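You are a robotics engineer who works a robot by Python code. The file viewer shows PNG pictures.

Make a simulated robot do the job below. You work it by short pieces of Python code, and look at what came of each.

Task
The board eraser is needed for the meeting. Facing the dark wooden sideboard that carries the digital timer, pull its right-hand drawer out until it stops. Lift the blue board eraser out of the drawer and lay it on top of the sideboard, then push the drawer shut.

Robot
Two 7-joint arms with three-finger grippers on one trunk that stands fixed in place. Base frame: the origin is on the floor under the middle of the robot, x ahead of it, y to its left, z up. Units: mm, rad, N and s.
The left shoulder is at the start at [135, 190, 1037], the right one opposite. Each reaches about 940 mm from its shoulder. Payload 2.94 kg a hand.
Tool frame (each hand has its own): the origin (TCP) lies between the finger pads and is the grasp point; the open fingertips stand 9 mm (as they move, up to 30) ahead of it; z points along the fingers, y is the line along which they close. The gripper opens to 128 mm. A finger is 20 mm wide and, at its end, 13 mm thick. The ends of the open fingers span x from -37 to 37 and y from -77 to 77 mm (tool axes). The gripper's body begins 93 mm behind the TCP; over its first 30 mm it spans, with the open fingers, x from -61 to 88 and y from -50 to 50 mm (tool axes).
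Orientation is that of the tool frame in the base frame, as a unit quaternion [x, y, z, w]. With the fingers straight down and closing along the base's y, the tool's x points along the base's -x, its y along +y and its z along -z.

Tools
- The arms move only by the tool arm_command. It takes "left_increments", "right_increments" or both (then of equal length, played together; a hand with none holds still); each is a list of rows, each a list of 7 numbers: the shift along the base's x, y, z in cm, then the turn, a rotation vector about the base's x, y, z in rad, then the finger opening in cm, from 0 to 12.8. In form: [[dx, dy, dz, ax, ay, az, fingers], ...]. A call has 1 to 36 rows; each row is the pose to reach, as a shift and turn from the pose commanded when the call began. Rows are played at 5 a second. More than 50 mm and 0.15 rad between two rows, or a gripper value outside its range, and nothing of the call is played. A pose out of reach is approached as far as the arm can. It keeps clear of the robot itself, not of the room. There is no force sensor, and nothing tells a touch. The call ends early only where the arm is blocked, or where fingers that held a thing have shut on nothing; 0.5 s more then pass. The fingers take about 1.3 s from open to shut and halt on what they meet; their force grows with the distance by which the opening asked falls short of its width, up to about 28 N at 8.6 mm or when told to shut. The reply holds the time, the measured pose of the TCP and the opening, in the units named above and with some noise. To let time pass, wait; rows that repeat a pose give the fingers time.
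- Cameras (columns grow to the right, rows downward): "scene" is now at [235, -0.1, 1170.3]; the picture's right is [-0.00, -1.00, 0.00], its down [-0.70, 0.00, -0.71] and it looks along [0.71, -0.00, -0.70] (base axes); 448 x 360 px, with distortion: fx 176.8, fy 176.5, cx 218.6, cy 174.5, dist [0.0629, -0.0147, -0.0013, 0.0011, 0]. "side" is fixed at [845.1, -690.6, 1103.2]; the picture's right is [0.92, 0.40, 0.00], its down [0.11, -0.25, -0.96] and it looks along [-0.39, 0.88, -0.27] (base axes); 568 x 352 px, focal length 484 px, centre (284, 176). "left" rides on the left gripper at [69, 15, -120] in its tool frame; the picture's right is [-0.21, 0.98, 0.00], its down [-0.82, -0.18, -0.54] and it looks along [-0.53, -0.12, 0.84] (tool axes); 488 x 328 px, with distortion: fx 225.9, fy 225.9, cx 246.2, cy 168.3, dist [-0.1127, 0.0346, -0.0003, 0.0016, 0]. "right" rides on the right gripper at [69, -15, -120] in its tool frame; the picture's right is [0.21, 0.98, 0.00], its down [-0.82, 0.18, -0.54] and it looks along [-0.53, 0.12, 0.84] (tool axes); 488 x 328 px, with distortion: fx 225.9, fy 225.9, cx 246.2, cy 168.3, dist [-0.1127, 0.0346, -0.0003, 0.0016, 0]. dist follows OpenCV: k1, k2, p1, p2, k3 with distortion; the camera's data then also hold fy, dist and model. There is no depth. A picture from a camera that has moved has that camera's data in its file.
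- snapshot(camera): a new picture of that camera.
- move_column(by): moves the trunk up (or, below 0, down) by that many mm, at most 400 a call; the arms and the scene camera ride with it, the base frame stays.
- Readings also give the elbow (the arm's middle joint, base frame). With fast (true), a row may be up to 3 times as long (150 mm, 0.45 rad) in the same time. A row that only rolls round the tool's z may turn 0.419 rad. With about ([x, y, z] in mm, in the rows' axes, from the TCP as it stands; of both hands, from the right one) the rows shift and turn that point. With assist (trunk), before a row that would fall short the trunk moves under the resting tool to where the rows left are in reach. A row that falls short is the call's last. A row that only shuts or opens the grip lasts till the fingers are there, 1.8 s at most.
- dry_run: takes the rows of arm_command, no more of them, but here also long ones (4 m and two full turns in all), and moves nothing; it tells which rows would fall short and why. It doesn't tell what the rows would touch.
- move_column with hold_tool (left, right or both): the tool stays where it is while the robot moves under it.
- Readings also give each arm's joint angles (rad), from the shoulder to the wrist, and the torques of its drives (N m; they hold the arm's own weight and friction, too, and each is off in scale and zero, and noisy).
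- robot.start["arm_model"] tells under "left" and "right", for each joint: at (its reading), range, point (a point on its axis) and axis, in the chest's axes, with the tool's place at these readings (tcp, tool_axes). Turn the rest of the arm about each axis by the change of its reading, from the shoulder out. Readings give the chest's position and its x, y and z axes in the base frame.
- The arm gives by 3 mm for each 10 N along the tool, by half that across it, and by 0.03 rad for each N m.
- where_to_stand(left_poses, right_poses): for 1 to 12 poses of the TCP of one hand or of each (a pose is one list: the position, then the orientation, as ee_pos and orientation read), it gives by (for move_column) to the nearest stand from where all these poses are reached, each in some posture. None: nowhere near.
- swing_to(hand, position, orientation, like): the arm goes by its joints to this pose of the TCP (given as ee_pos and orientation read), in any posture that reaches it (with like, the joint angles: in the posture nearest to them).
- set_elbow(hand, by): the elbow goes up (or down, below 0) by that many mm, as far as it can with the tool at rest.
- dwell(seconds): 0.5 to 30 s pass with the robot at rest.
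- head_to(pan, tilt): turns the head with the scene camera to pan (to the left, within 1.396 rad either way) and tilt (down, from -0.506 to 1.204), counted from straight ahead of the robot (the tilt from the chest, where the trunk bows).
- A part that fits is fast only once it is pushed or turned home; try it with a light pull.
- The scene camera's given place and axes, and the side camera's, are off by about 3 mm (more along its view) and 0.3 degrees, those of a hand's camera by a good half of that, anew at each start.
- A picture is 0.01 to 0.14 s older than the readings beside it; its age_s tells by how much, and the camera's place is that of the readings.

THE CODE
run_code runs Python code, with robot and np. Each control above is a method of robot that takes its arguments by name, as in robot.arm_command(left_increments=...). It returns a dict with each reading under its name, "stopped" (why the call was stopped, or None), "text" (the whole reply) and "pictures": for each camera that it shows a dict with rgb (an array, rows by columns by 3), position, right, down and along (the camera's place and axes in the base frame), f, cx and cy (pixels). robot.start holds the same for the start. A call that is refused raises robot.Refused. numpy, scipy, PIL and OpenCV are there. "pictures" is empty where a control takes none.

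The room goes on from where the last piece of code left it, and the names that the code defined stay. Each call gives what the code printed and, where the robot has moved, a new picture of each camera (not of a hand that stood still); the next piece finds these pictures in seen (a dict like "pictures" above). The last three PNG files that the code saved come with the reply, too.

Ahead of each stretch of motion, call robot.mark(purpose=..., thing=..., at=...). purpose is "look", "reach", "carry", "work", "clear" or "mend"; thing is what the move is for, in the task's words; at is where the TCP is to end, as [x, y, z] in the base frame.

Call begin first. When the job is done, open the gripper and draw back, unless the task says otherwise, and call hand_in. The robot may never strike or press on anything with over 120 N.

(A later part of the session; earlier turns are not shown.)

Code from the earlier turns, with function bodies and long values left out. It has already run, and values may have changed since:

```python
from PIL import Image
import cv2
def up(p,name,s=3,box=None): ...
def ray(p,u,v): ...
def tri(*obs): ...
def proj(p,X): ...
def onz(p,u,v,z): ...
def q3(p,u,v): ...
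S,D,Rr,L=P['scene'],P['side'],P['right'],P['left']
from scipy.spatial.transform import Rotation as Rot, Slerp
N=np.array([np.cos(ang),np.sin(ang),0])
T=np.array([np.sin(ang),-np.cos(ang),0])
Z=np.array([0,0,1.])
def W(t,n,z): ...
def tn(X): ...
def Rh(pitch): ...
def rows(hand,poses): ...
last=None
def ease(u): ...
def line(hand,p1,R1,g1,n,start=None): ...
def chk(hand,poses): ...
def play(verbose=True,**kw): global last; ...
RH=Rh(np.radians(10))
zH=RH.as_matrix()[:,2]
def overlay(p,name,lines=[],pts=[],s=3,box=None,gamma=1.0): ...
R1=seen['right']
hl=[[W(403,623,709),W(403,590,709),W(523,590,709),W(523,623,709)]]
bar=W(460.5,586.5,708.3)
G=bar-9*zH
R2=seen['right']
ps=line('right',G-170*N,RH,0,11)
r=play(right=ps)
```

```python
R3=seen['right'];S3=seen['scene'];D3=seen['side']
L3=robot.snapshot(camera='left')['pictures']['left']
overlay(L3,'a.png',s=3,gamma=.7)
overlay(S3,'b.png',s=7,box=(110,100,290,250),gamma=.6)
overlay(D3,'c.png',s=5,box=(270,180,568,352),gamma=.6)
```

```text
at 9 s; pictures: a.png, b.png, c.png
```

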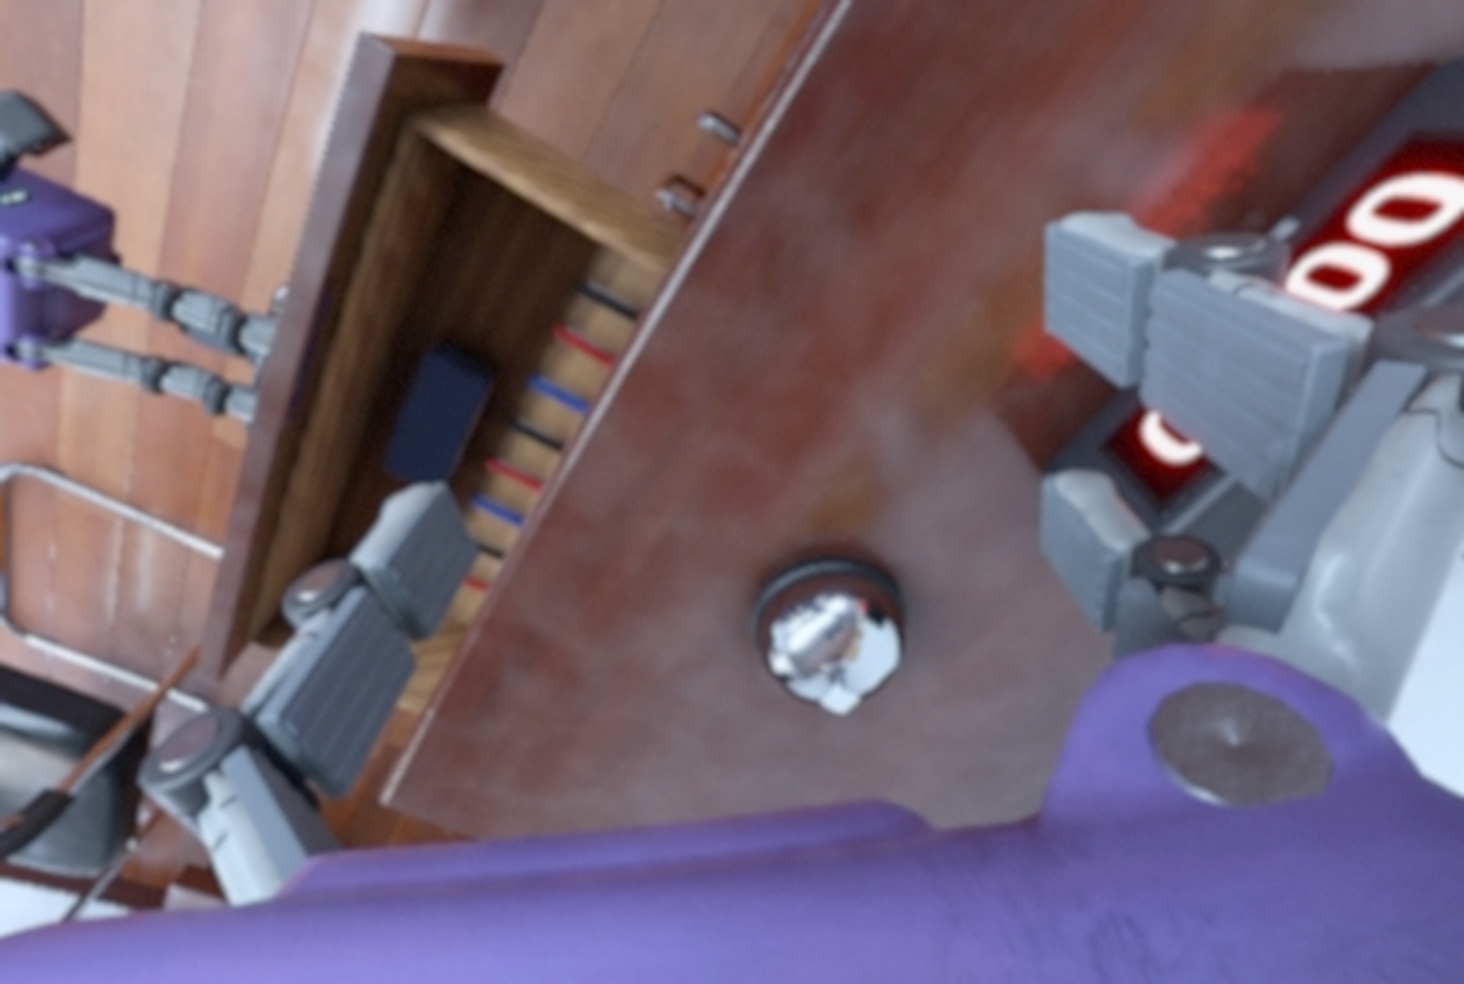

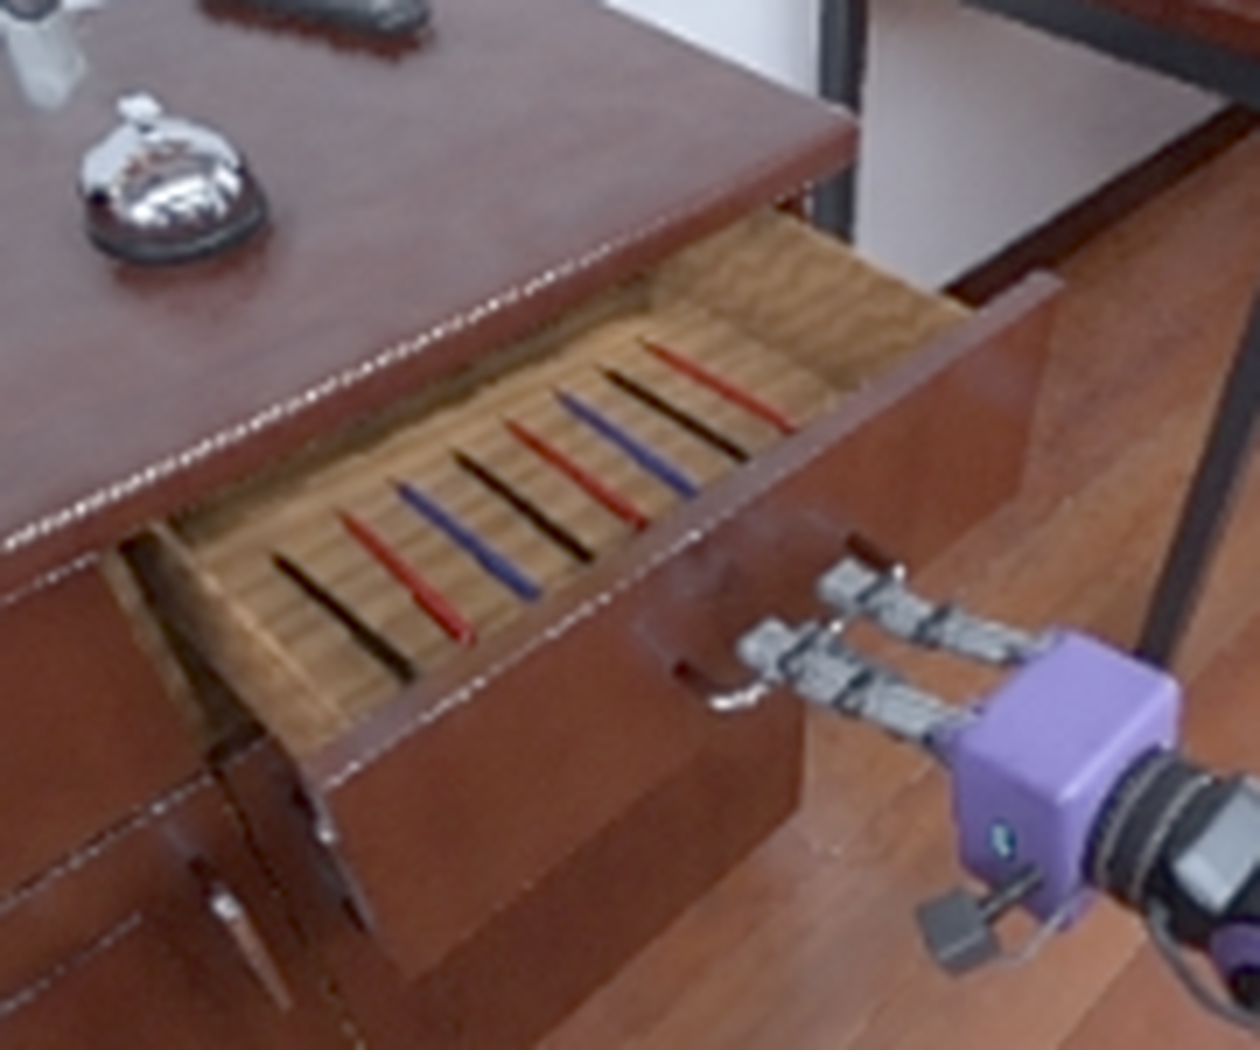

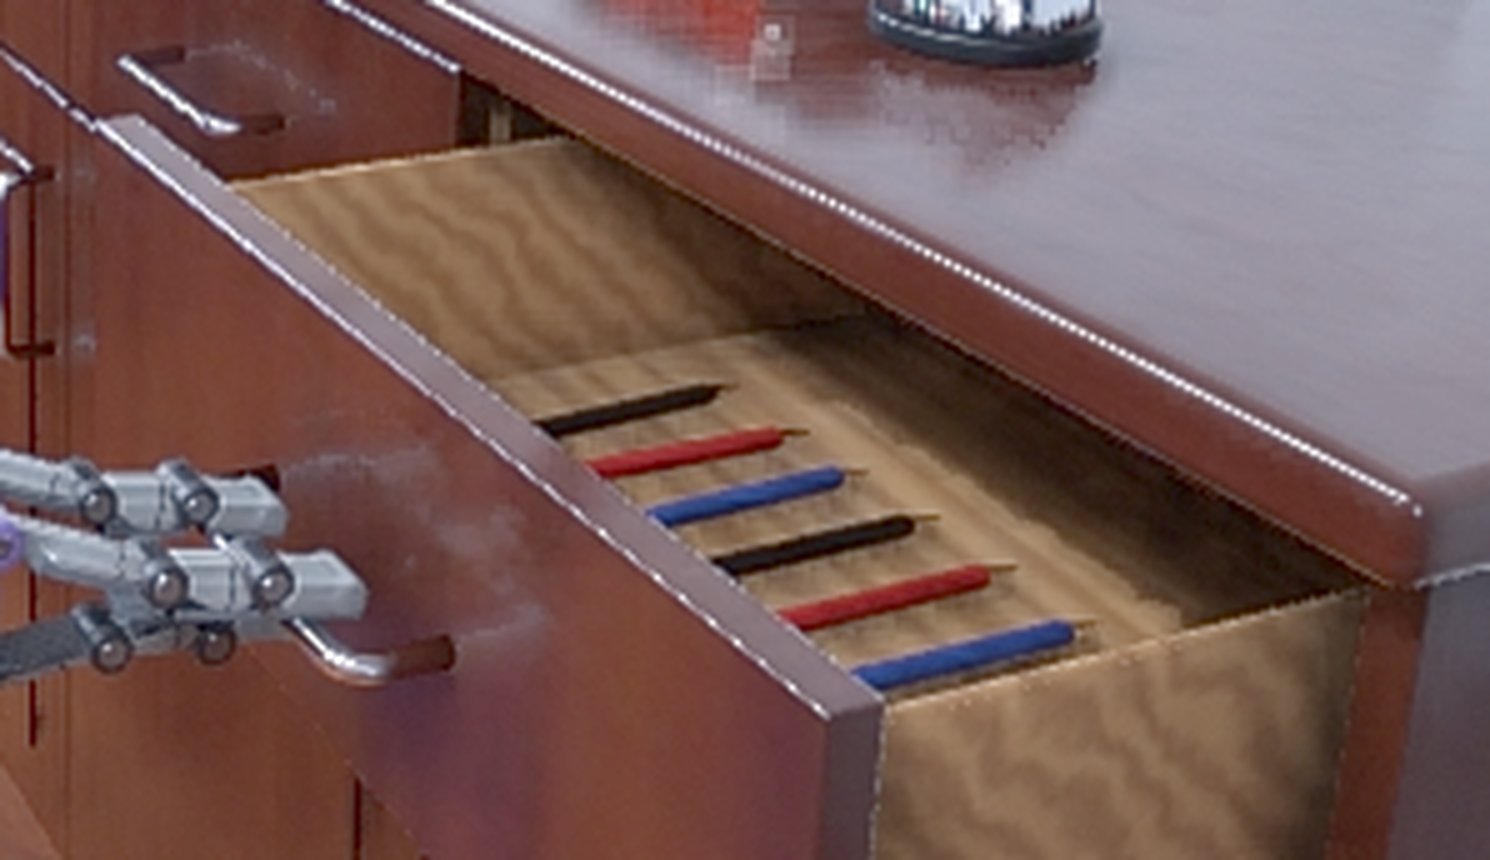

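```python
def rect(p,ts,ns,z):
    tt,nn=np.meshgrid(ts,ns)
    X=tt.reshape(-1,1)*T+nn.reshape(-1,1)*N+z*Z
    uv=proj(p,X).reshape(*tt.shape,2).astype(np.float32)
    return cv2.remap(p['rgb'],uv[...,0],uv[...,1],cv2.INTER_CUBIC)
def prof(p,n0,half):
    ns=np.arange(n0-half,n0+half+.01,.5)
    return rect(p,np.arange(300,660,2.),ns,786).astype(np.float32).mean(1)
ref=prof(D3,622-170+8,16)
def travel(p,exp):
    a=prof(p,622-exp+8,46)
    sc=[np.corrcoef(a[i:i+len(ref)][:,2],ref[:,2])[0,1] for i in range(len(a)-len(ref)+1)]
    i=int(np.argmax(sc));return exp-(i*.5-30),round(max(sc),2)
print(travel(D3,175))
d=170
robot.mark(purpose='work',thing='right-hand drawer',at=list(map(float,G-300*N)))
while d<400:
    d0=d;d+=18
    r=play(False,right=[(G-(d0+9)*N,RH,0),(G-d*N,RH,0)])
    e=(np.array(r['right_ee_pos'])-(G-d*N))@N
    Dn=robot.snapshot(camera='side')['pictures']['side']
    tv=travel(Dn,d)
    print(d,round(e,1),tv,r['right_joint torques'],r['time_s'])
    if r['stopped'] or e>3 or d-tv[0]>4 or r['right_grip_width']<6: break
```

```text
(170.0, np.float64(1.0))
right tnz [460.7 392.4 708.1] err [ 0.2  2.8 -1.8] rot err mrad [0.2 0.2 5. ] grip 9.6 stopped None
188 2.8 (187.5, np.float64(0.98)) [9.51, 8.11, 9.38, 8.28, -0.44, -1.48, -0.24] 9.7
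right tnz [461.1 371.8 710.2] err [0.6 0.2 0.3] rot err mrad [0.2 0.2 5. ] grip 9.6 stopped None
206 0.2 (206.0, np.float64(0.94)) [9.73, 11.21, 7.22, 8.92, 0.35, -2.01, -0.07] 10.6
right tnz [461.1 355.3 710.2] err [0.6 1.7 0.3] rot err mrad [0.8 1.6 6.1] grip 9.6 stopped None
224 1.7 (223.5, np.float64(0.94)) [9.75, 12.22, 8.77, 8.05, 0.26, -2.1, -0.05] 11.4
right tnz [460.6 337.2 709.8] err [ 0.1  1.6 -0.1] rot err mrad [ 2.8 -0.9  4.9] grip 9.6 stopped None
242 1.6 (240.5, np.float64(0.9)) [6.84, 10.57, 8.25, 6.99, -0.13, -1.31, -0.22] 12.2
right tnz [460.3 319.7 710.7] err [-0.2  2.   0.8] rot err mrad [0.8 1.6 6.1] grip 9.6 stopped None
260 2.0 (259.5, np.float64(0.88)) [7.39, 11.51, 8.84, 7.84, 0.08, -1.72, -0.1] 12.9
right tnz [460.1 299.8 709.7] err [-0.4  0.2 -0.2] rot err mrad [ 2.8 -0.9  4.9] grip 9.6 stopped None
278 0.2 (278.5, np.float64(0.87)) [5.06, 11.13, 6.86, 7.4, -0.02, -1.18, -0.21] 13.6
right tnz [461.  283.5 709.5] err [ 0.5  1.9 -0.4] rot err mrad [ 2.8 -0.9  4.9] grip 9.6 stopped None
296 1.9 (295.5, np.float64(0.85)) [3.77, 10.39, 8.8, 6.35, -0.15, -0.9, -0.31] 14.3
right tnz [460.7 266.8 710.3] err [0.2 3.1 0.4] rot err mrad [0.8 1.6 6.1] grip 9.6 stopped None
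314 3.1 (311.5, np.float64(0.82)) [3.17, 12.78, 8.11, 6.69, 0.04, -1.94, -0.16] 15.1
at 15 s; pictures: scene, right, side
```

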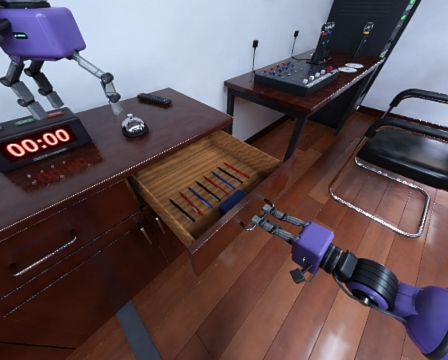

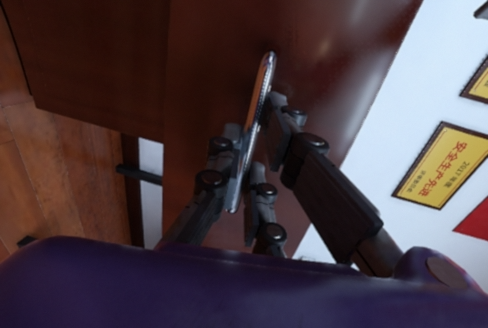

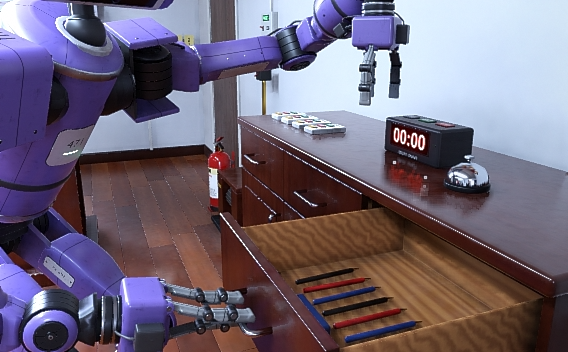

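```python
def ont(p,u,v,t):
    o,dd=ray(p,u,v);return o+dd*(t-o@T)/(dd@T)
print('back corner',tn(ont(seen['side'],403,250,258)))
robot.mark(purpose='work',thing='right-hand drawer',at=list(map(float,G-330*N)))
while d<400:
    d0=d;d+=14
    r=play(False,right=[(G-(d0+7)*N,RH,0),(G-d*N,RH,0)])
    e=(np.array(r['right_ee_pos'])-(G-d*N))@N
    Dn=robot.snapshot(camera='side')['pictures']['side']
    tv=travel(Dn,d)
    print(d,round(e,1),tv,r['right_joint torques'],r['time_s'])
    if r['stopped'] or e>5 or d-tv[0]>5 or r['right_grip_width']<6: break
```

```text
back corner [258.  718.5 649.7]
right tnz [461.8 259.3 710.7] err [1.3 9.7 0.8] rot err mrad [ 2.9 -0.6  7.5] grip 10.1 stopped None
328 9.7 (311.5, np.float64(0.83)) [-0.97, 13.39, 7.23, 5.68, -0.03, -0.62, -0.26] 15.9
at 16 s; pictures: scene, right, side
```

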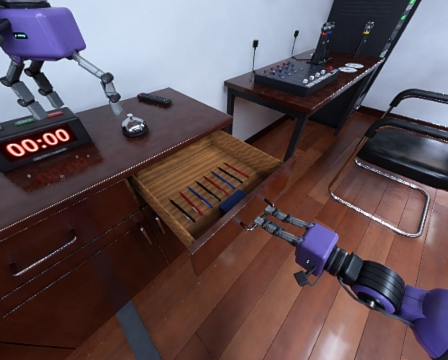

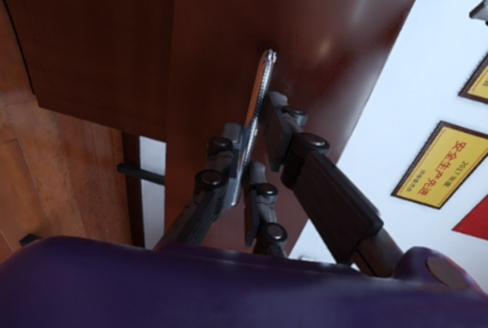

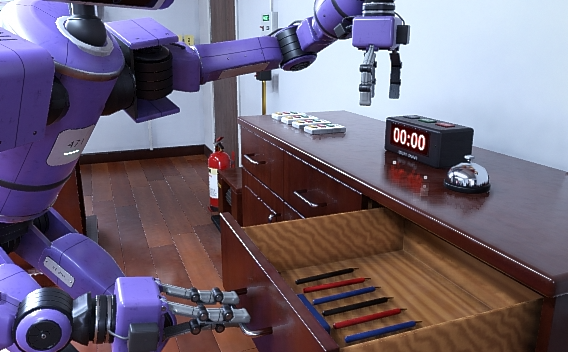

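```python
S4=seen['scene'];D4=seen['side'];R4=seen['right']
rr=robot.snapshot(camera='left');L4=rr['pictures']['left'];print(rr['text'])
overlay(L4,'a.png',s=5,box=(0,0,260,260),gamma=.55)
overlay(S4,'b.png',s=10,box=(170,150,280,250),gamma=.55)
overlay(D4,'c.png',s=10,box=(270,260,380,352),gamma=.55)
```

```text
taken
at 16 s; pictures: a.png, b.png, c.png
```

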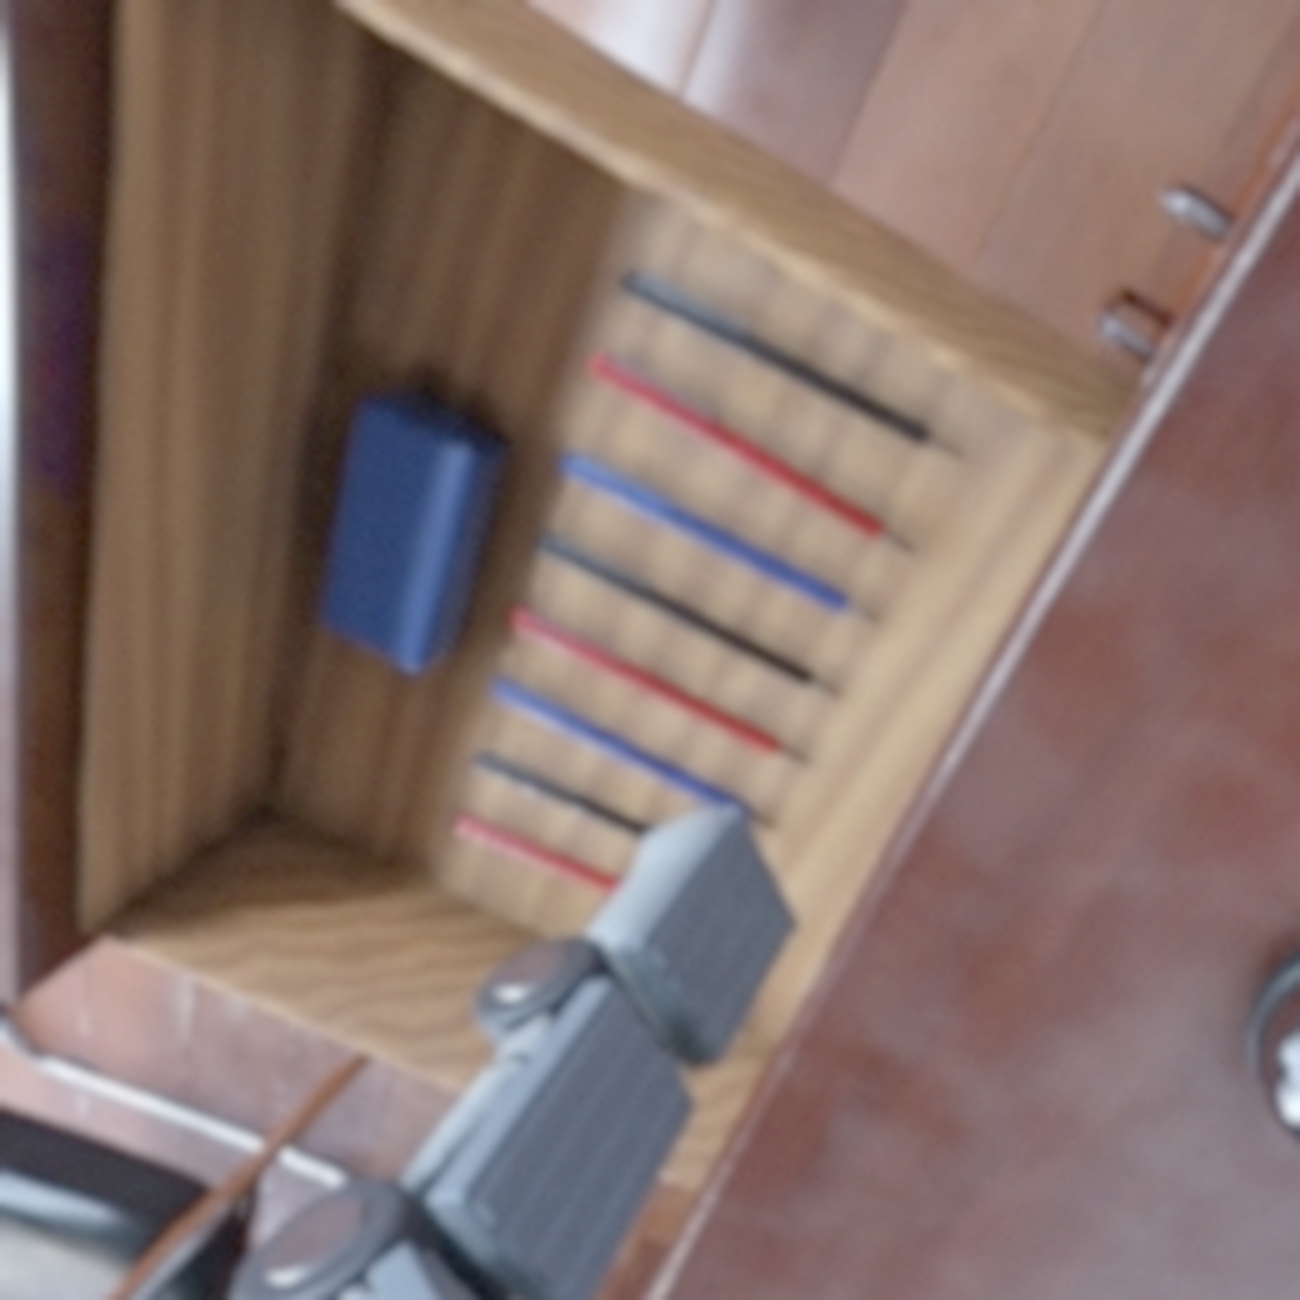

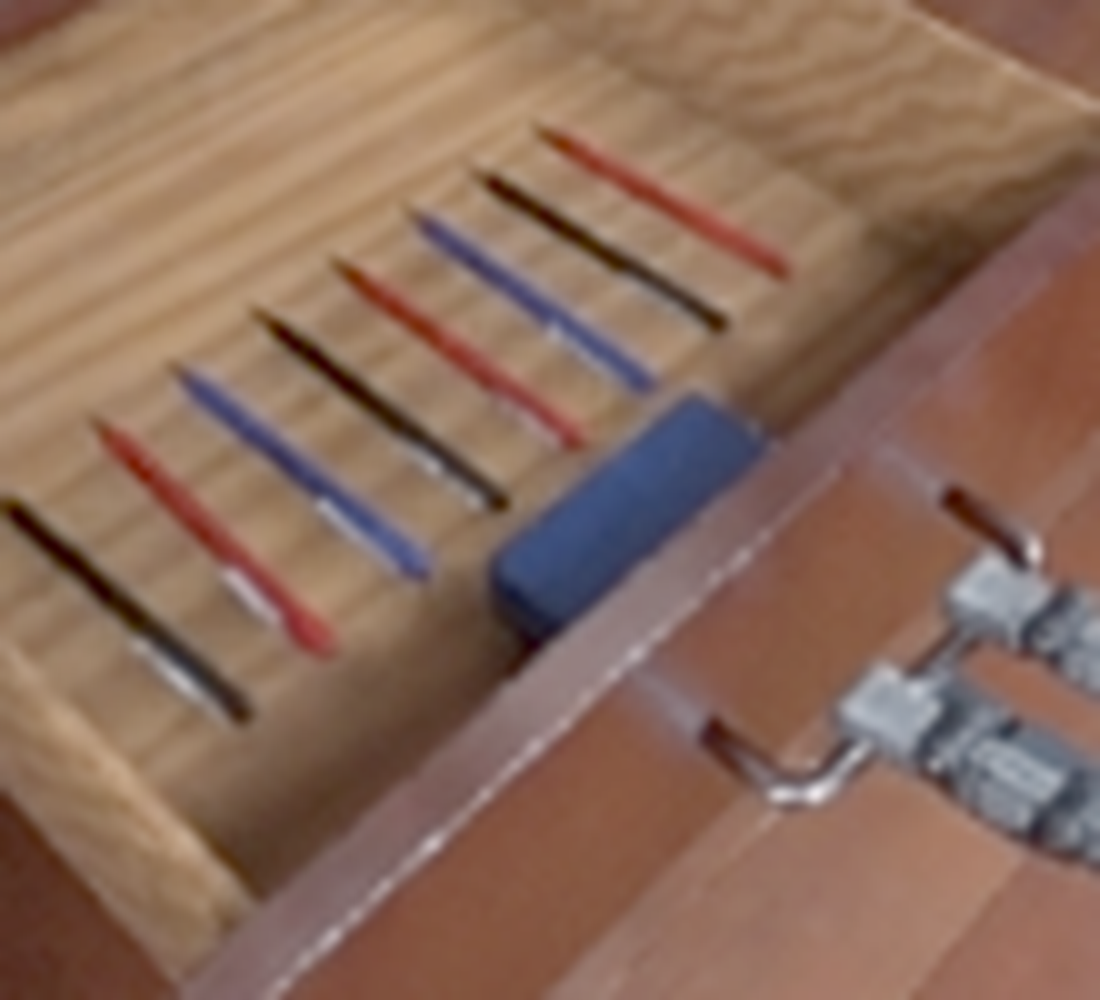

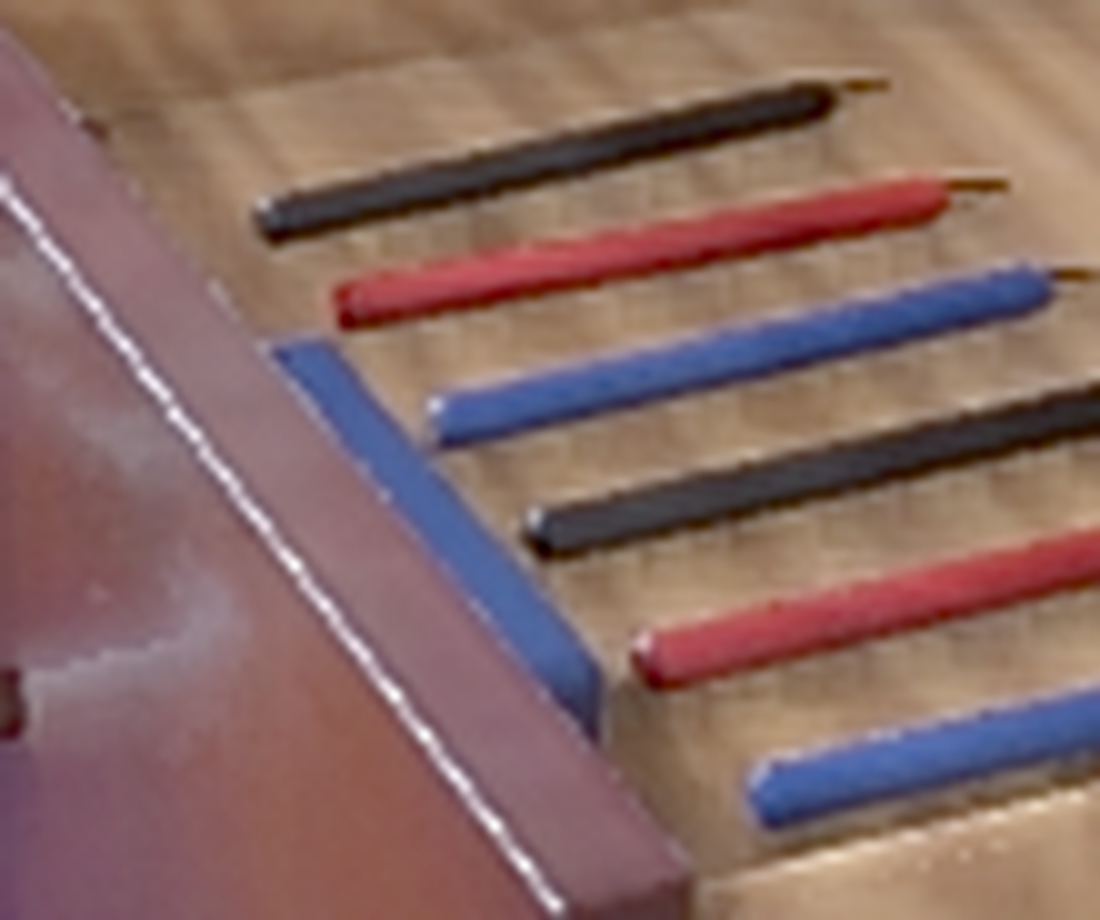

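```python
def Q(p,s,o): return lambda u,v:(p,o[0]+(u+.5)/s-.5,o[1]+(v+.5)/s-.5)
l=Q(L4,5,(0,0));s_=Q(S4,10,(170,150));d_=Q(D4,10,(270,260))
def pt(nm,*o):
    x,e=tri(*o);print(nm,tn(x),e)
pt('pen1',l(630,283),s_(243,712),d_(268,220))
pt('pen2',l(597,365),s_(325,648),d_(345,305))
pt('pen3',l(567,463),s_(422,570),d_(440,422))
pt('pen4',l(545,543),s_(502,502),d_(540,532))
pt('pen5',l(517,617),s_(580,442),d_(648,660))
pt('pen6',l(497,688),s_(650,385),d_(765,797))
pt('pen1 tip',l(962,455),d_(888,85))
pt('eraser back left top',l(462,430),s_(495,562),d_(332,342))
pt('eraser back right top',l(412,675),s_(697,393),d_(595,665))
for z in [675,680,685]:
    print(z,[tn(onz(*l(*uv),z)) for uv in [(358,398),(462,430),(412,675),(320,630)]],tn(onz(*s_(770,437),z)))
for z in [640,645,650]:
    print('floor',z,[tn(onz(*l(*uv),z)) for uv in [(270,812),(380,60),(505,440),(445,655)]])
for z in [760,770]:
    print('inner wall top',z,[tn(onz(*l(*uv),z)) for uv in [(85,930),(105,915),(118,10),(150,10)]])
print('front top',[tn(onz(*l(*uv),786)) for uv in [(20,990),(15,10)]],[tn(onz(*d_(*uv),786)) for uv in [(690,870),(560,910),(0,30),(0,180)]],[tn(onz(*s_(*uv),786)) for uv in [(185,990),(275,990)]])
print('side wall top',tn(ont(D4,250,226,250)),tn(ont(D4,350,346,675)))
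```

```text
pen1 [325.  434.  662.7] [0.5, 3.1, 2.8]
pen2 [359.9 433.2 663.2] [1.6, 3.0, 2.2]
pen3 [403.8 432.9 663.1] [1.1, 3.1, 2.6]
pen4 [442.8 433.5 663.4] [0.7, 3.1, 2.6]
pen5 [482.7 432.2 663.7] [1.7, 3.2, 2.3]
pen6 [522.1 432.3 663.7] [1.5, 3.3, 2.4]
pen1 tip [318.3 569.9 660.7] [0.3, 0.3]
eraser back left top [407.1 405.2 686.8] [7.6, 5.0, 4.1]
eraser back right top [515.4 406.1 688.3] [1.7, 2.6, 2.1]
675 [array([416.9, 354.4, 675. ]), array([407.4, 394.9, 675. ]), array([528.4, 398.6, 675. ]), array([528.9, 356.6, 675. ])] [526.5 383.2 675. ]
680 [array([414. , 357.3, 680. ]), array([404.7, 397.3, 680. ]), array([524.3, 400.9, 680. ]), array([524.8, 359.5, 680. ])] [522.8 381.  680. ]
685 [array([411.2, 360.2, 685. ]), array([402. , 399.7, 685. ]), array([520.2, 403.3, 685. ]), array([520.6, 362.3, 685. ])] [519.2 378.9 685. ]
floor 640 [array([683.2, 327. , 640. ]), array([307.1, 318.6, 640. ]), array([420.9, 396. , 640. ]), array([537.5, 394.6, 640. ])]
floor 645 [array([677.7, 329.9, 645. ]), array([305.7, 321.7, 645. ]), array([418.3, 398.2, 645. ]), array([533.6, 396.8, 645. ])]
floor 650 [array([672.2, 332.9, 650. ]), array([304.2, 324.7, 650. ]), array([415.6, 400.4, 650. ]), array([529.7, 399. , 650. ])]
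inner wall top 760 [array([665.5, 330.4, 760. ]), array([650.9, 338.1, 760. ]), array([298.2, 329.4, 760. ]), array([293.5, 336.5, 760. ])]
inner wall top 770 [array([651.3, 338.2, 770. ]), array([637.1, 345.7, 770. ]), array([294.5, 337.3, 770. ]), array([290. , 344.2, 770. ])]
front top [array([681.7, 326.8, 786. ]), array([302.6, 329.4, 786. ])] [array([689.7, 326. , 786. ]), array([690.8, 310. , 786. ]), array([472.1, 325.8, 786. ]), array([516., 310., 786.])] [array([235.5, 328.7, 786. ]), array([249. , 314.9, 786. ])]
side wall top [250.  365.5 755.6] [675.  348.7 771.2]
at 16 s; pictures: none, as the robot has not moved
```

```python
def Rl(tilt,yaw=0):
    z=-Z*np.cos(tilt)-N*np.sin(tilt);x=-T;y=np.cross(z,x)
    return Rot.from_rotvec(Z*yaw)*Rot.from_matrix(np.stack([x,y,z],1))
RL=Rl(np.radians(6));zL=RL.as_matrix()[:,2]
E=W(462,387,690)
for tgt in [W(495,695,850),W(520,705,850)]:
    seq=[(E-140*zL,RL,60),(E,RL,60),(W(462,430,830),RL,45),(W(470,540,910),Rl(0),45),(tgt+50*Z,Rl(0),45),(tgt,Rl(0),45),(tgt+100*Z-30*N,Rl(0),70)]
    print(robot.dry_run(left_increments=rows('left',seq))['text'])
```

```text
left hand would fall short: row 5, 6, 7 (row 5: the arm would meet the robot's body; short by 78.0 mm and 0.0 rad; no clear posture reaches the last pose from here; it does with the tool turned by [0.367, -0.367, 0.0] rad about the base axes; with assist the robot looks for a place from which the rows are in reach)
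left hand would fall short: row 5, 6, 7 (row 5: the arm would meet the robot's body; short by 118.0 mm and 0.0 rad; no clear posture reaches the last pose from here; it does with the tool turned by [0.0, -0.524, 0.0] rad about the base axes; with assist the robot looks for a place from which the rows are in reach)
at 16 s; pictures: scene, side
```

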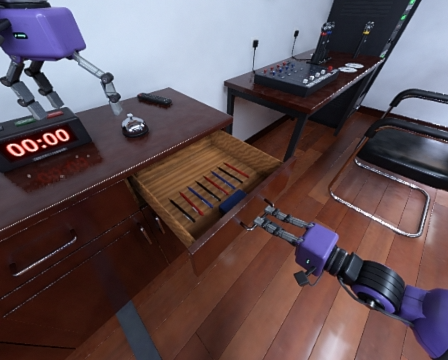

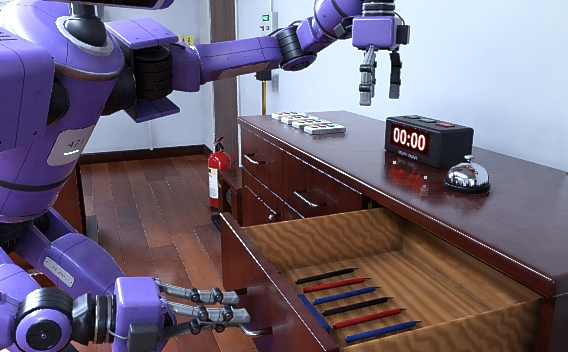

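```python
for tgt in [W(330,680,850),W(260,695,850),W(230,700,850),W(200,710,850)]:
    seq=[(E-140*zL,RL,60),(E,RL,60),(W(462,410,830),RL,45),(W(380,520,900),Rl(0),45),(tgt+45*Z,Rl(0),45),(tgt,Rl(0),45),(tgt+100*Z,Rl(0),70)]
    print(tn(tgt),robot.dry_run(left_increments=rows('left',seq))['text'])
a=rect(S4,np.arange(-50,760,1.),np.arange(1120,560,-1.),816)
b=rect(L4,np.arange(-50,760,1.),np.arange(1120,560,-1.),816)
im=np.ascontiguousarray(np.concatenate([a,b],0))
for o in (0,560):
    cv2.rectangle(im,(230-56+50,1120-700-23+o),(230+56+50,1120-700+23+o),(0,255,0),1)
Image.fromarray(im).save('a.png')
```

```text
[330. 680. 850.] every row is in reach
[260. 695. 850.] every row is in reach
[230. 700. 850.] every row is in reach
[200. 710. 850.] every row is in reach
at 16 s; pictures: scene, side, a.png
```

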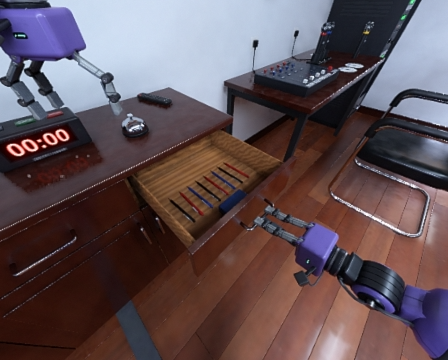

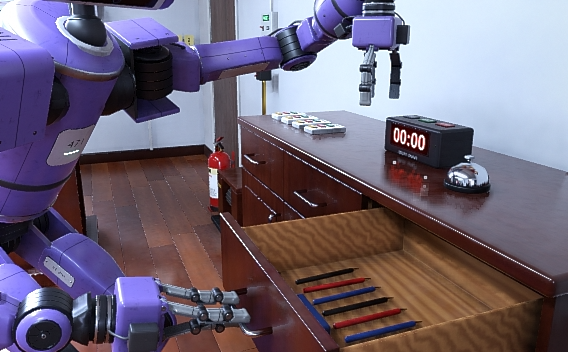

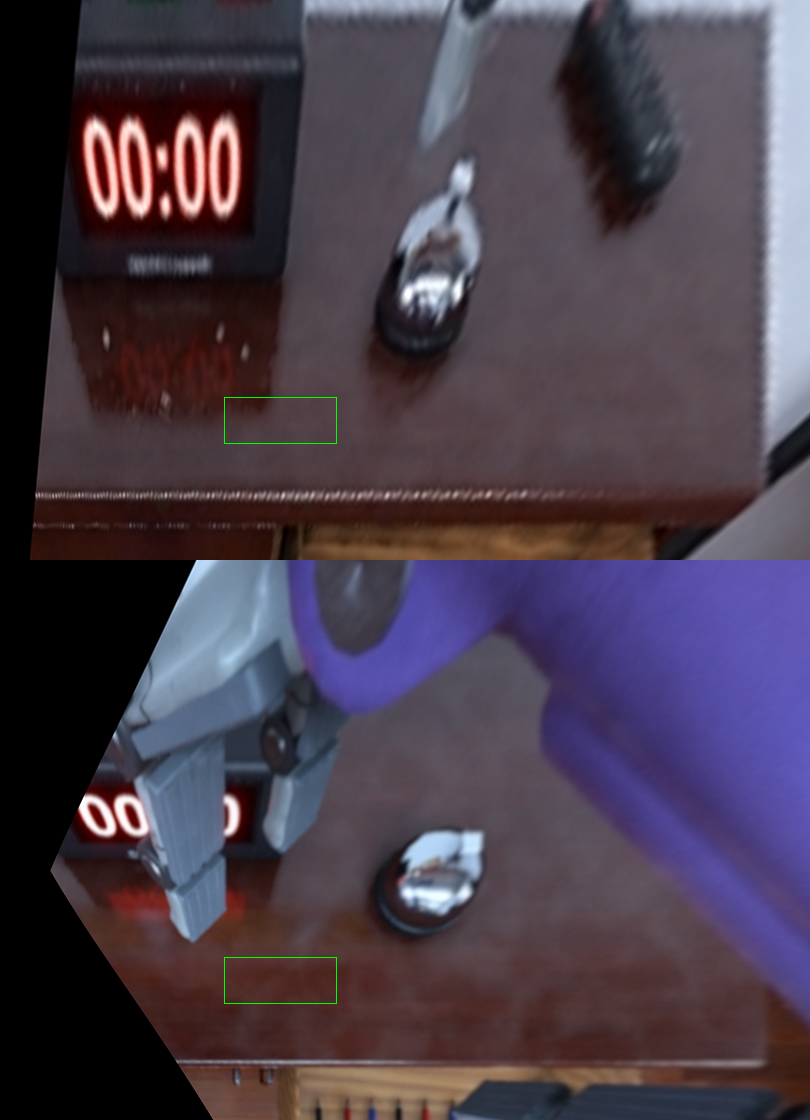

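```python
ps=line('left',E-135*zL,RL,60,14);print(chk('left',ps))
pr=line('right',G-320*N,RH,0,3);pr+= [pr[-1]]*(len(ps)-len(pr))
t=robot.dry_run(left_increments=rows('left',ps),right_increments=rows('right',pr))['text'];print(t)
if t.startswith('every'):
    robot.mark(purpose='reach',thing='blue board eraser',at=list(map(float,E)))
    r=play(left=ps,right=pr)
```

```text
(14, np.float64(39.7), 0.084)
every row is in reach
left tnz [461.4 402.7 825.6] err [-0.6  1.6  1.3] rot err mrad [-4.9  2.  -1. ] grip 60.8 stopped None
right tnz [461.8 259.3 710.7] err [1.3 1.7 0.8] rot err mrad [ 5.4 -1.9  4.8] grip 10.1 stopped None
time_s: 18.9
left_ee_pos: [611.1, -40.4, 825.6]
left_orientation: [0.382, 0.923, -0.051, -0.02]
left_grip_width: 60.8
left_joint angles: [2.044, 0.794, -1.133, 1.581, 1.606, -1.655, 0.459]
left_joint torques: [30.89, 4.4, 14.11, 0.56, -0.04, 0.16, -0.05]
left_elbow: [489.1, 284.1, 1021.1]
right_ee_pos: [510.2, -142.3, 710.7]
right_orientation: [0.291, 0.707, 0.597, 0.244]
right_grip_width: 10.1
right_joint angles: [0.291, 1.154, -0.291, 2.189, -2.412, -0.073, -1.508]
right_joint torques: [3.69, 13.69, 6.89, 5.93, 0.19, -1.33, 0.0]
right_elbow: [102.3, -521.9, 854.5]
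left joints allow a turn about the tool's z of: [3.316, -2.443]
right joints allow a turn about the tool's z of: [5.061, -1.92]
trunk travel left (down, up): [-238.0, 309.0]
chest position: [86.2, -0.3, 1037.5]
chest axes: [[0.7922, -0.0001, -0.6102], [0.0, 1.0, -0.0002], [0.6102, 0.0001, 0.7922]]
head pan, tilt: [-0.002, 0.775]
at 19 s; pictures: scene, left, side
```

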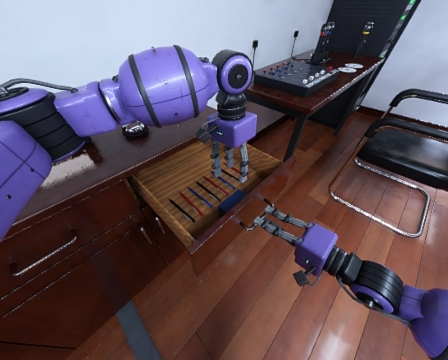

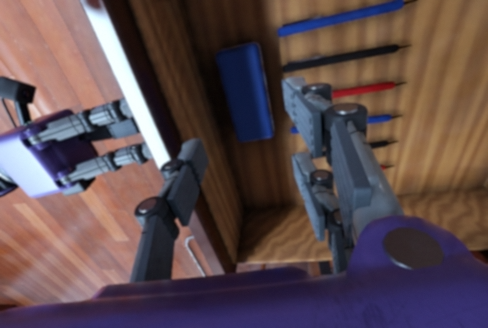

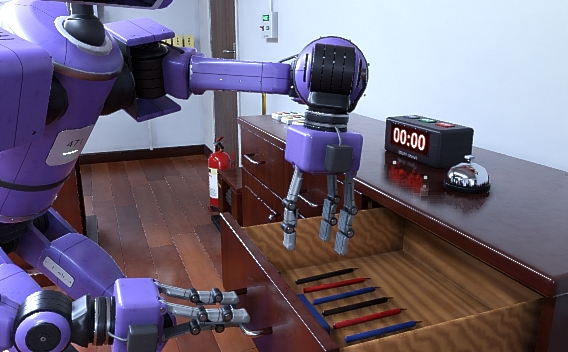

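```python
L5=seen['left'];S5=seen['scene'];D5=seen['side'];r5=last
overlay(L5,'a.png',s=5,box=(100,0,380,280),gamma=.55)
overlay(D5,'b.png',s=8,box=(260,115,380,265),gamma=.7)
ims=[]
for z in (687,657):
    a=rect(L5,np.arange(360,580,.25),np.arange(470,300,-.25),z);a=(255*(a/255.)**.55).astype(np.uint8).copy()
    for n in range(310,470,10):
        y=int((470-n)*4);cv2.line(a,(0,y),(25,y),(0,255,0),1);cv2.putText(a,str(n),(28,y+4),0,.4,(0,255,0))
    for t in range(380,580,20):
        x=int((t-360)*4);cv2.line(a,(x,0),(x,15),(0,255,0),1);cv2.putText(a,str(t),(x-12,28),0,.4,(0,255,0))
    ims.append(a)
Image.fromarray(np.concatenate(ims,0)).save('c.png')
```

```text
at 19 s; pictures: a.png, b.png, c.png
```

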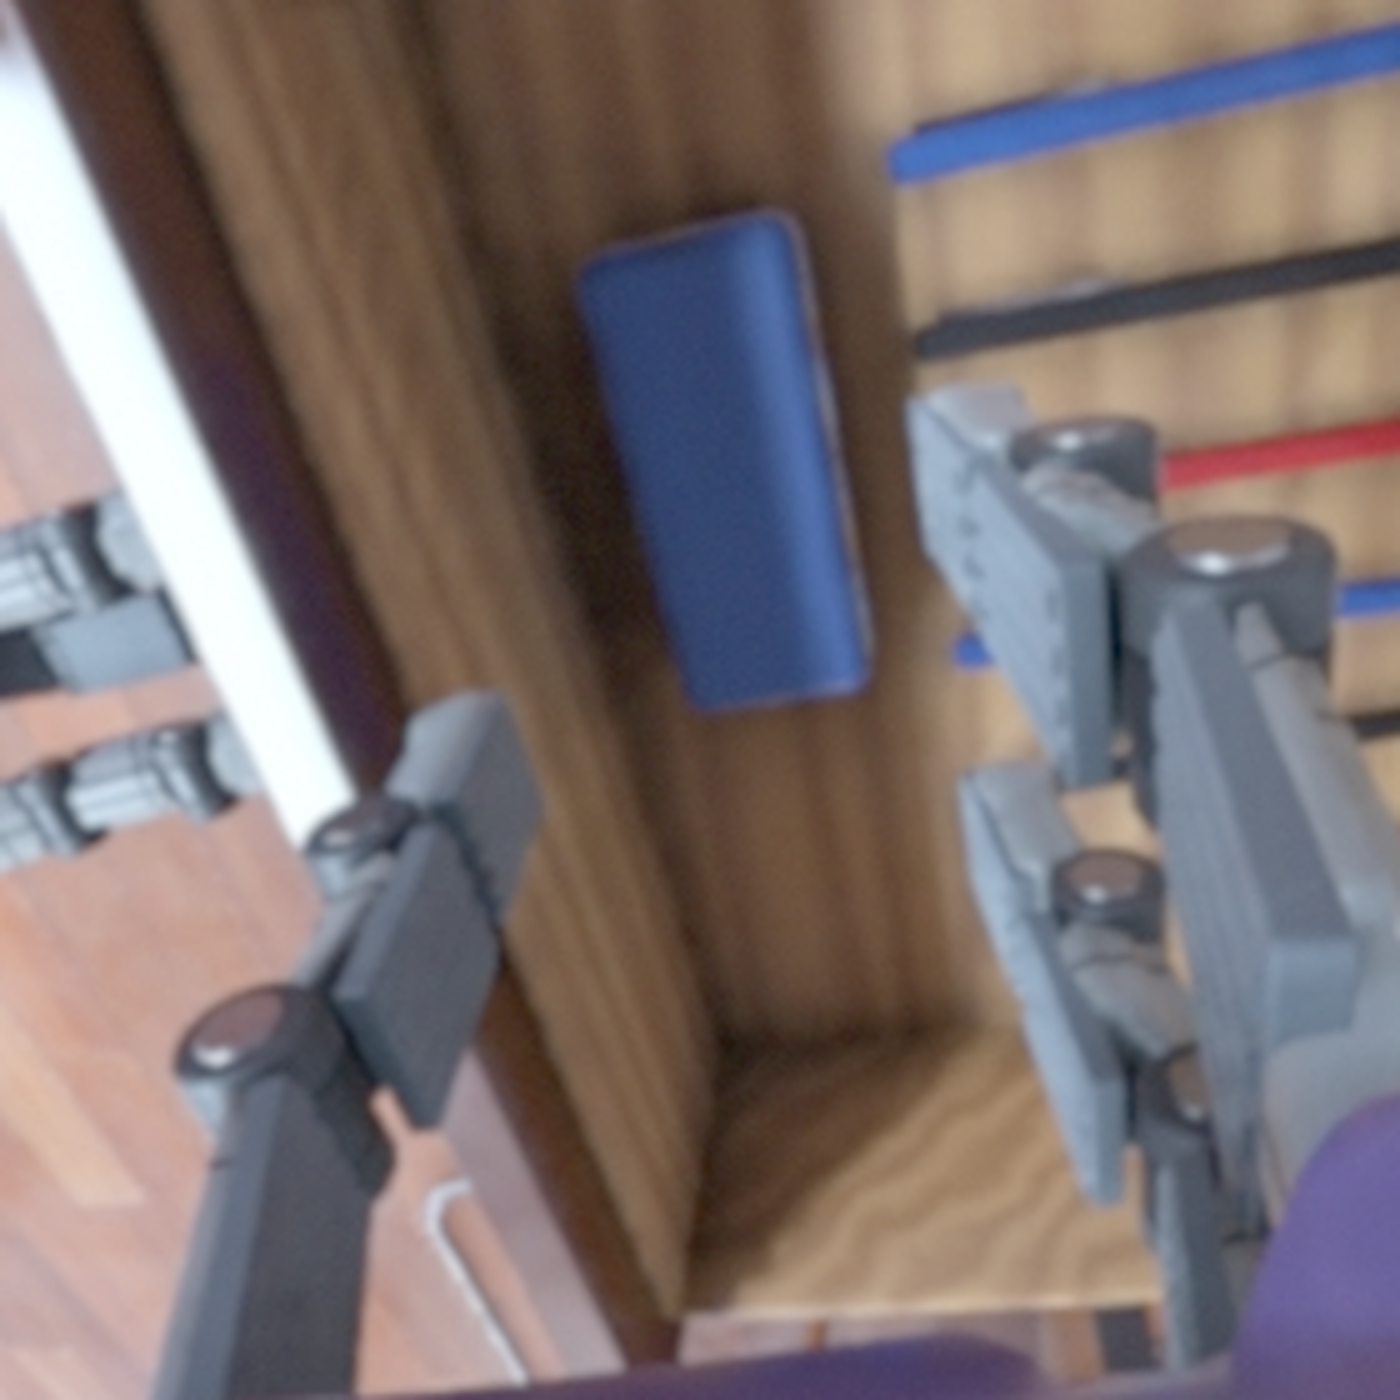

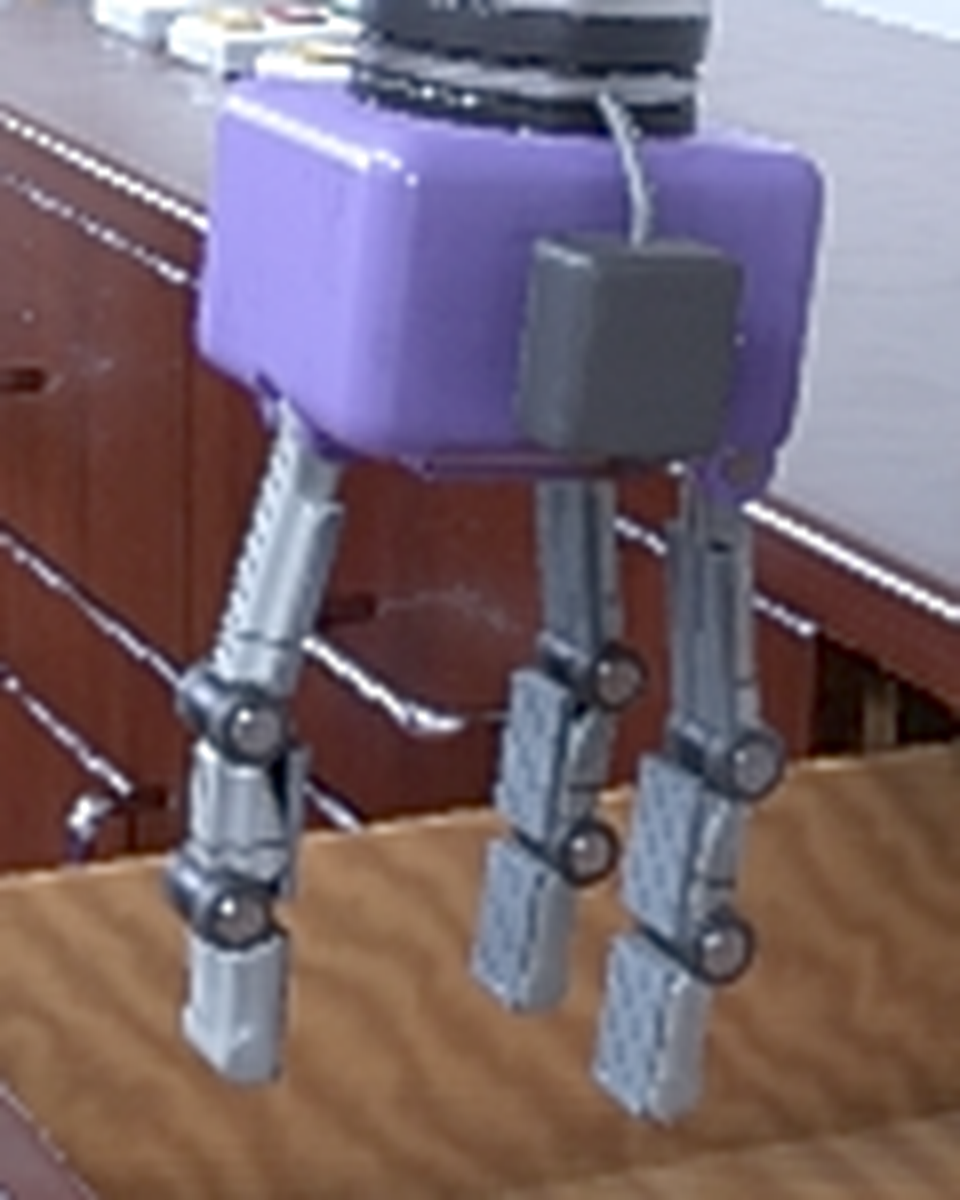

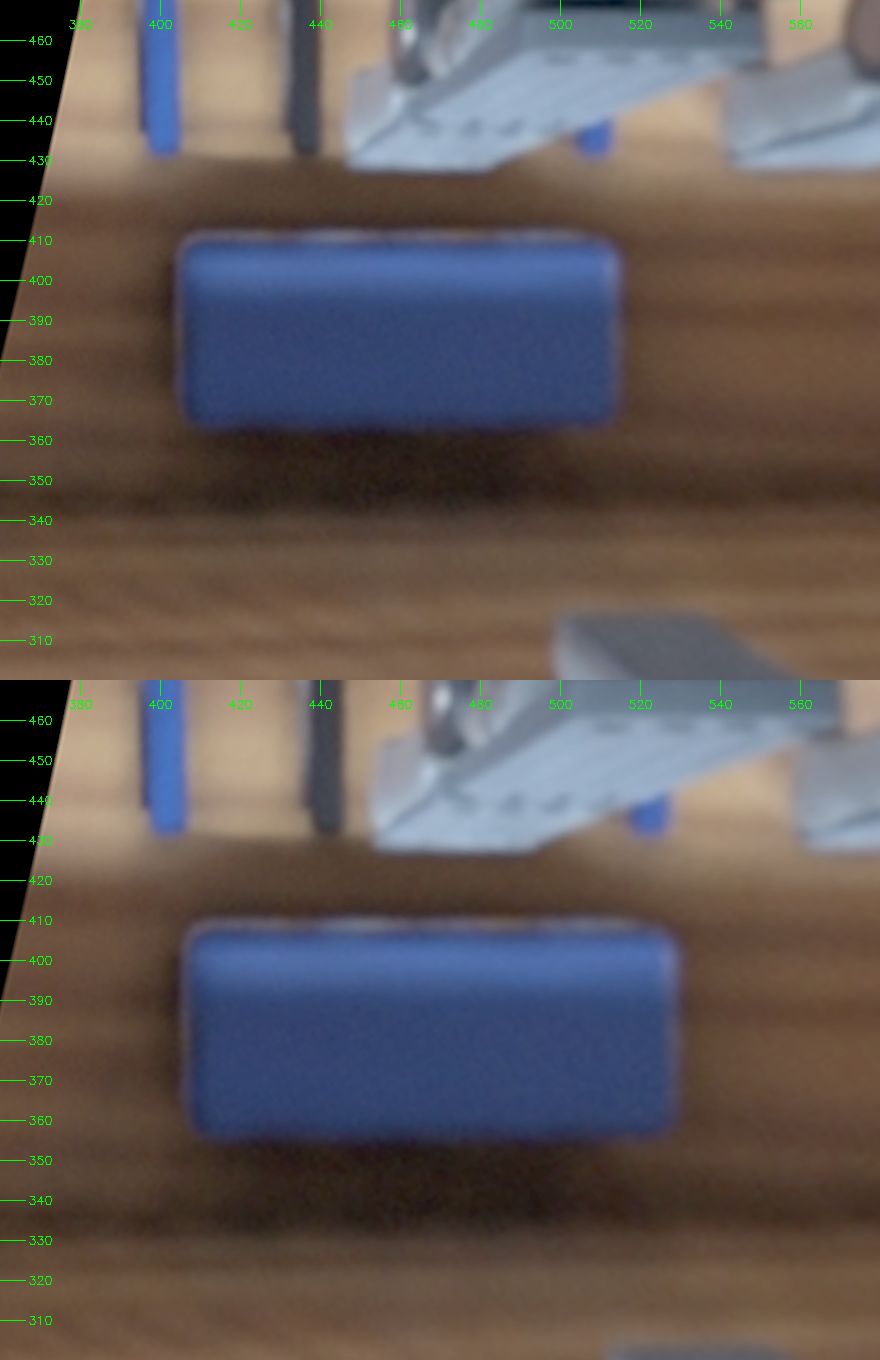

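```python
l5=Q(L5,5,(100,0))
pt('pen3',l(567,463),l5(905,160),d_(440,422))
pt('pen4',l(545,543),l5(928,343),d_(540,532))
pt('pen6',l(497,688),l5(965,652),d_(765,797))
pt('floor corner',l(270,812),l5(720,1040))
pt('wall top corner outer',l(85,932),l5(675,1325))
pt('wall top corner inner',l(108,922),l5(685,1305))
for z in (755,760,765,770):
    print(z,[tn(onz(*l5(*uv),z)) for uv in [(150,10),(410,700),(200,10),(445,690)]],tn(onz(*l(118,10),z)),tn(onz(*l(85,900),z)))
print('floor line',[tn(onz(*l5(*uv),657)) for uv in [(400,10),(520,420),(610,720),(700,1000)]])
print('panel',[tn(onz(*l5(*uv),786)) for uv in [(30,30),(355,790),(0,215),(295,840)]])
p=np.array(r5['left_ee_pos']);M=Rot.from_quat(r5['left_orientation']).as_matrix()
ln=[[p+M@np.array(v) for v in [(x0-10,y,0),(x0-10,y,28),(x0+10,y,28),(x0+10,y,0)]] for x0,y in [(0,-30.4),(27,30.4),(-27,30.4)]]
overlay(L5,'a.png',ln,s=5,box=(140,50,380,250),gamma=.55)
overlay(D5,'b.png',ln,s=10,box=(270,190,370,265),gamma=.7)
```

```text
pen3 [403.1 432.8 661.9] [2.0, 2.8, 1.8]
pen4 [441.8 433.1 661.8] [1.5, 2.0, 1.4]
pen6 [521.5 432.  662.1] [2.3, 2.7, 1.2]
floor corner [656.5 338.1 659.9] [3.8, 3.8]
wall top corner outer [657.9 335.3 766.5] [0.2, 0.2]
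wall top corner inner [659.8 336.6 757.7] [1.3, 1.3]
755 [array([352.9, 328.4, 755. ]), array([469.3, 327.6, 755. ]), array([354.9, 336.1, 755. ]), array([468.5, 335.4, 755. ])] [300.  325.5 755. ] [653.5 326.1 755. ]
760 [array([353.9, 331.1, 760. ]), array([467.2, 330.3, 760. ]), array([355.9, 338.6, 760. ]), array([466.5, 337.9, 760. ])] [298.2 329.4 760. ] [646.7 330.  760. ]
765 [array([354.9, 333.8, 765. ]), array([465.2, 333. , 765. ]), array([356.9, 341.1, 765. ]), array([464.4, 340.4, 765. ])] [296.3 333.4 765. ] [639.9 334.  765. ]
770 [array([355.9, 336.5, 770. ]), array([463.1, 335.7, 770. ]), array([357.8, 343.6, 770. ]), array([462.3, 342.9, 770. ])] [294.5 337.3 770. ] [633.1 337.9 770. ]
floor line [array([348.1, 332.8, 657. ]), array([439.8, 332.4, 657. ]), array([526.8, 332.1, 657. ]), array([635.5, 333.3, 657. ])]
panel [array([356.9, 328.3, 786. ]), array([471. , 328.1, 786. ]), array([374.8, 312.3, 786. ]), array([479.1, 312.2, 786. ])]
at 19 s; pictures: a.png, b.png
```

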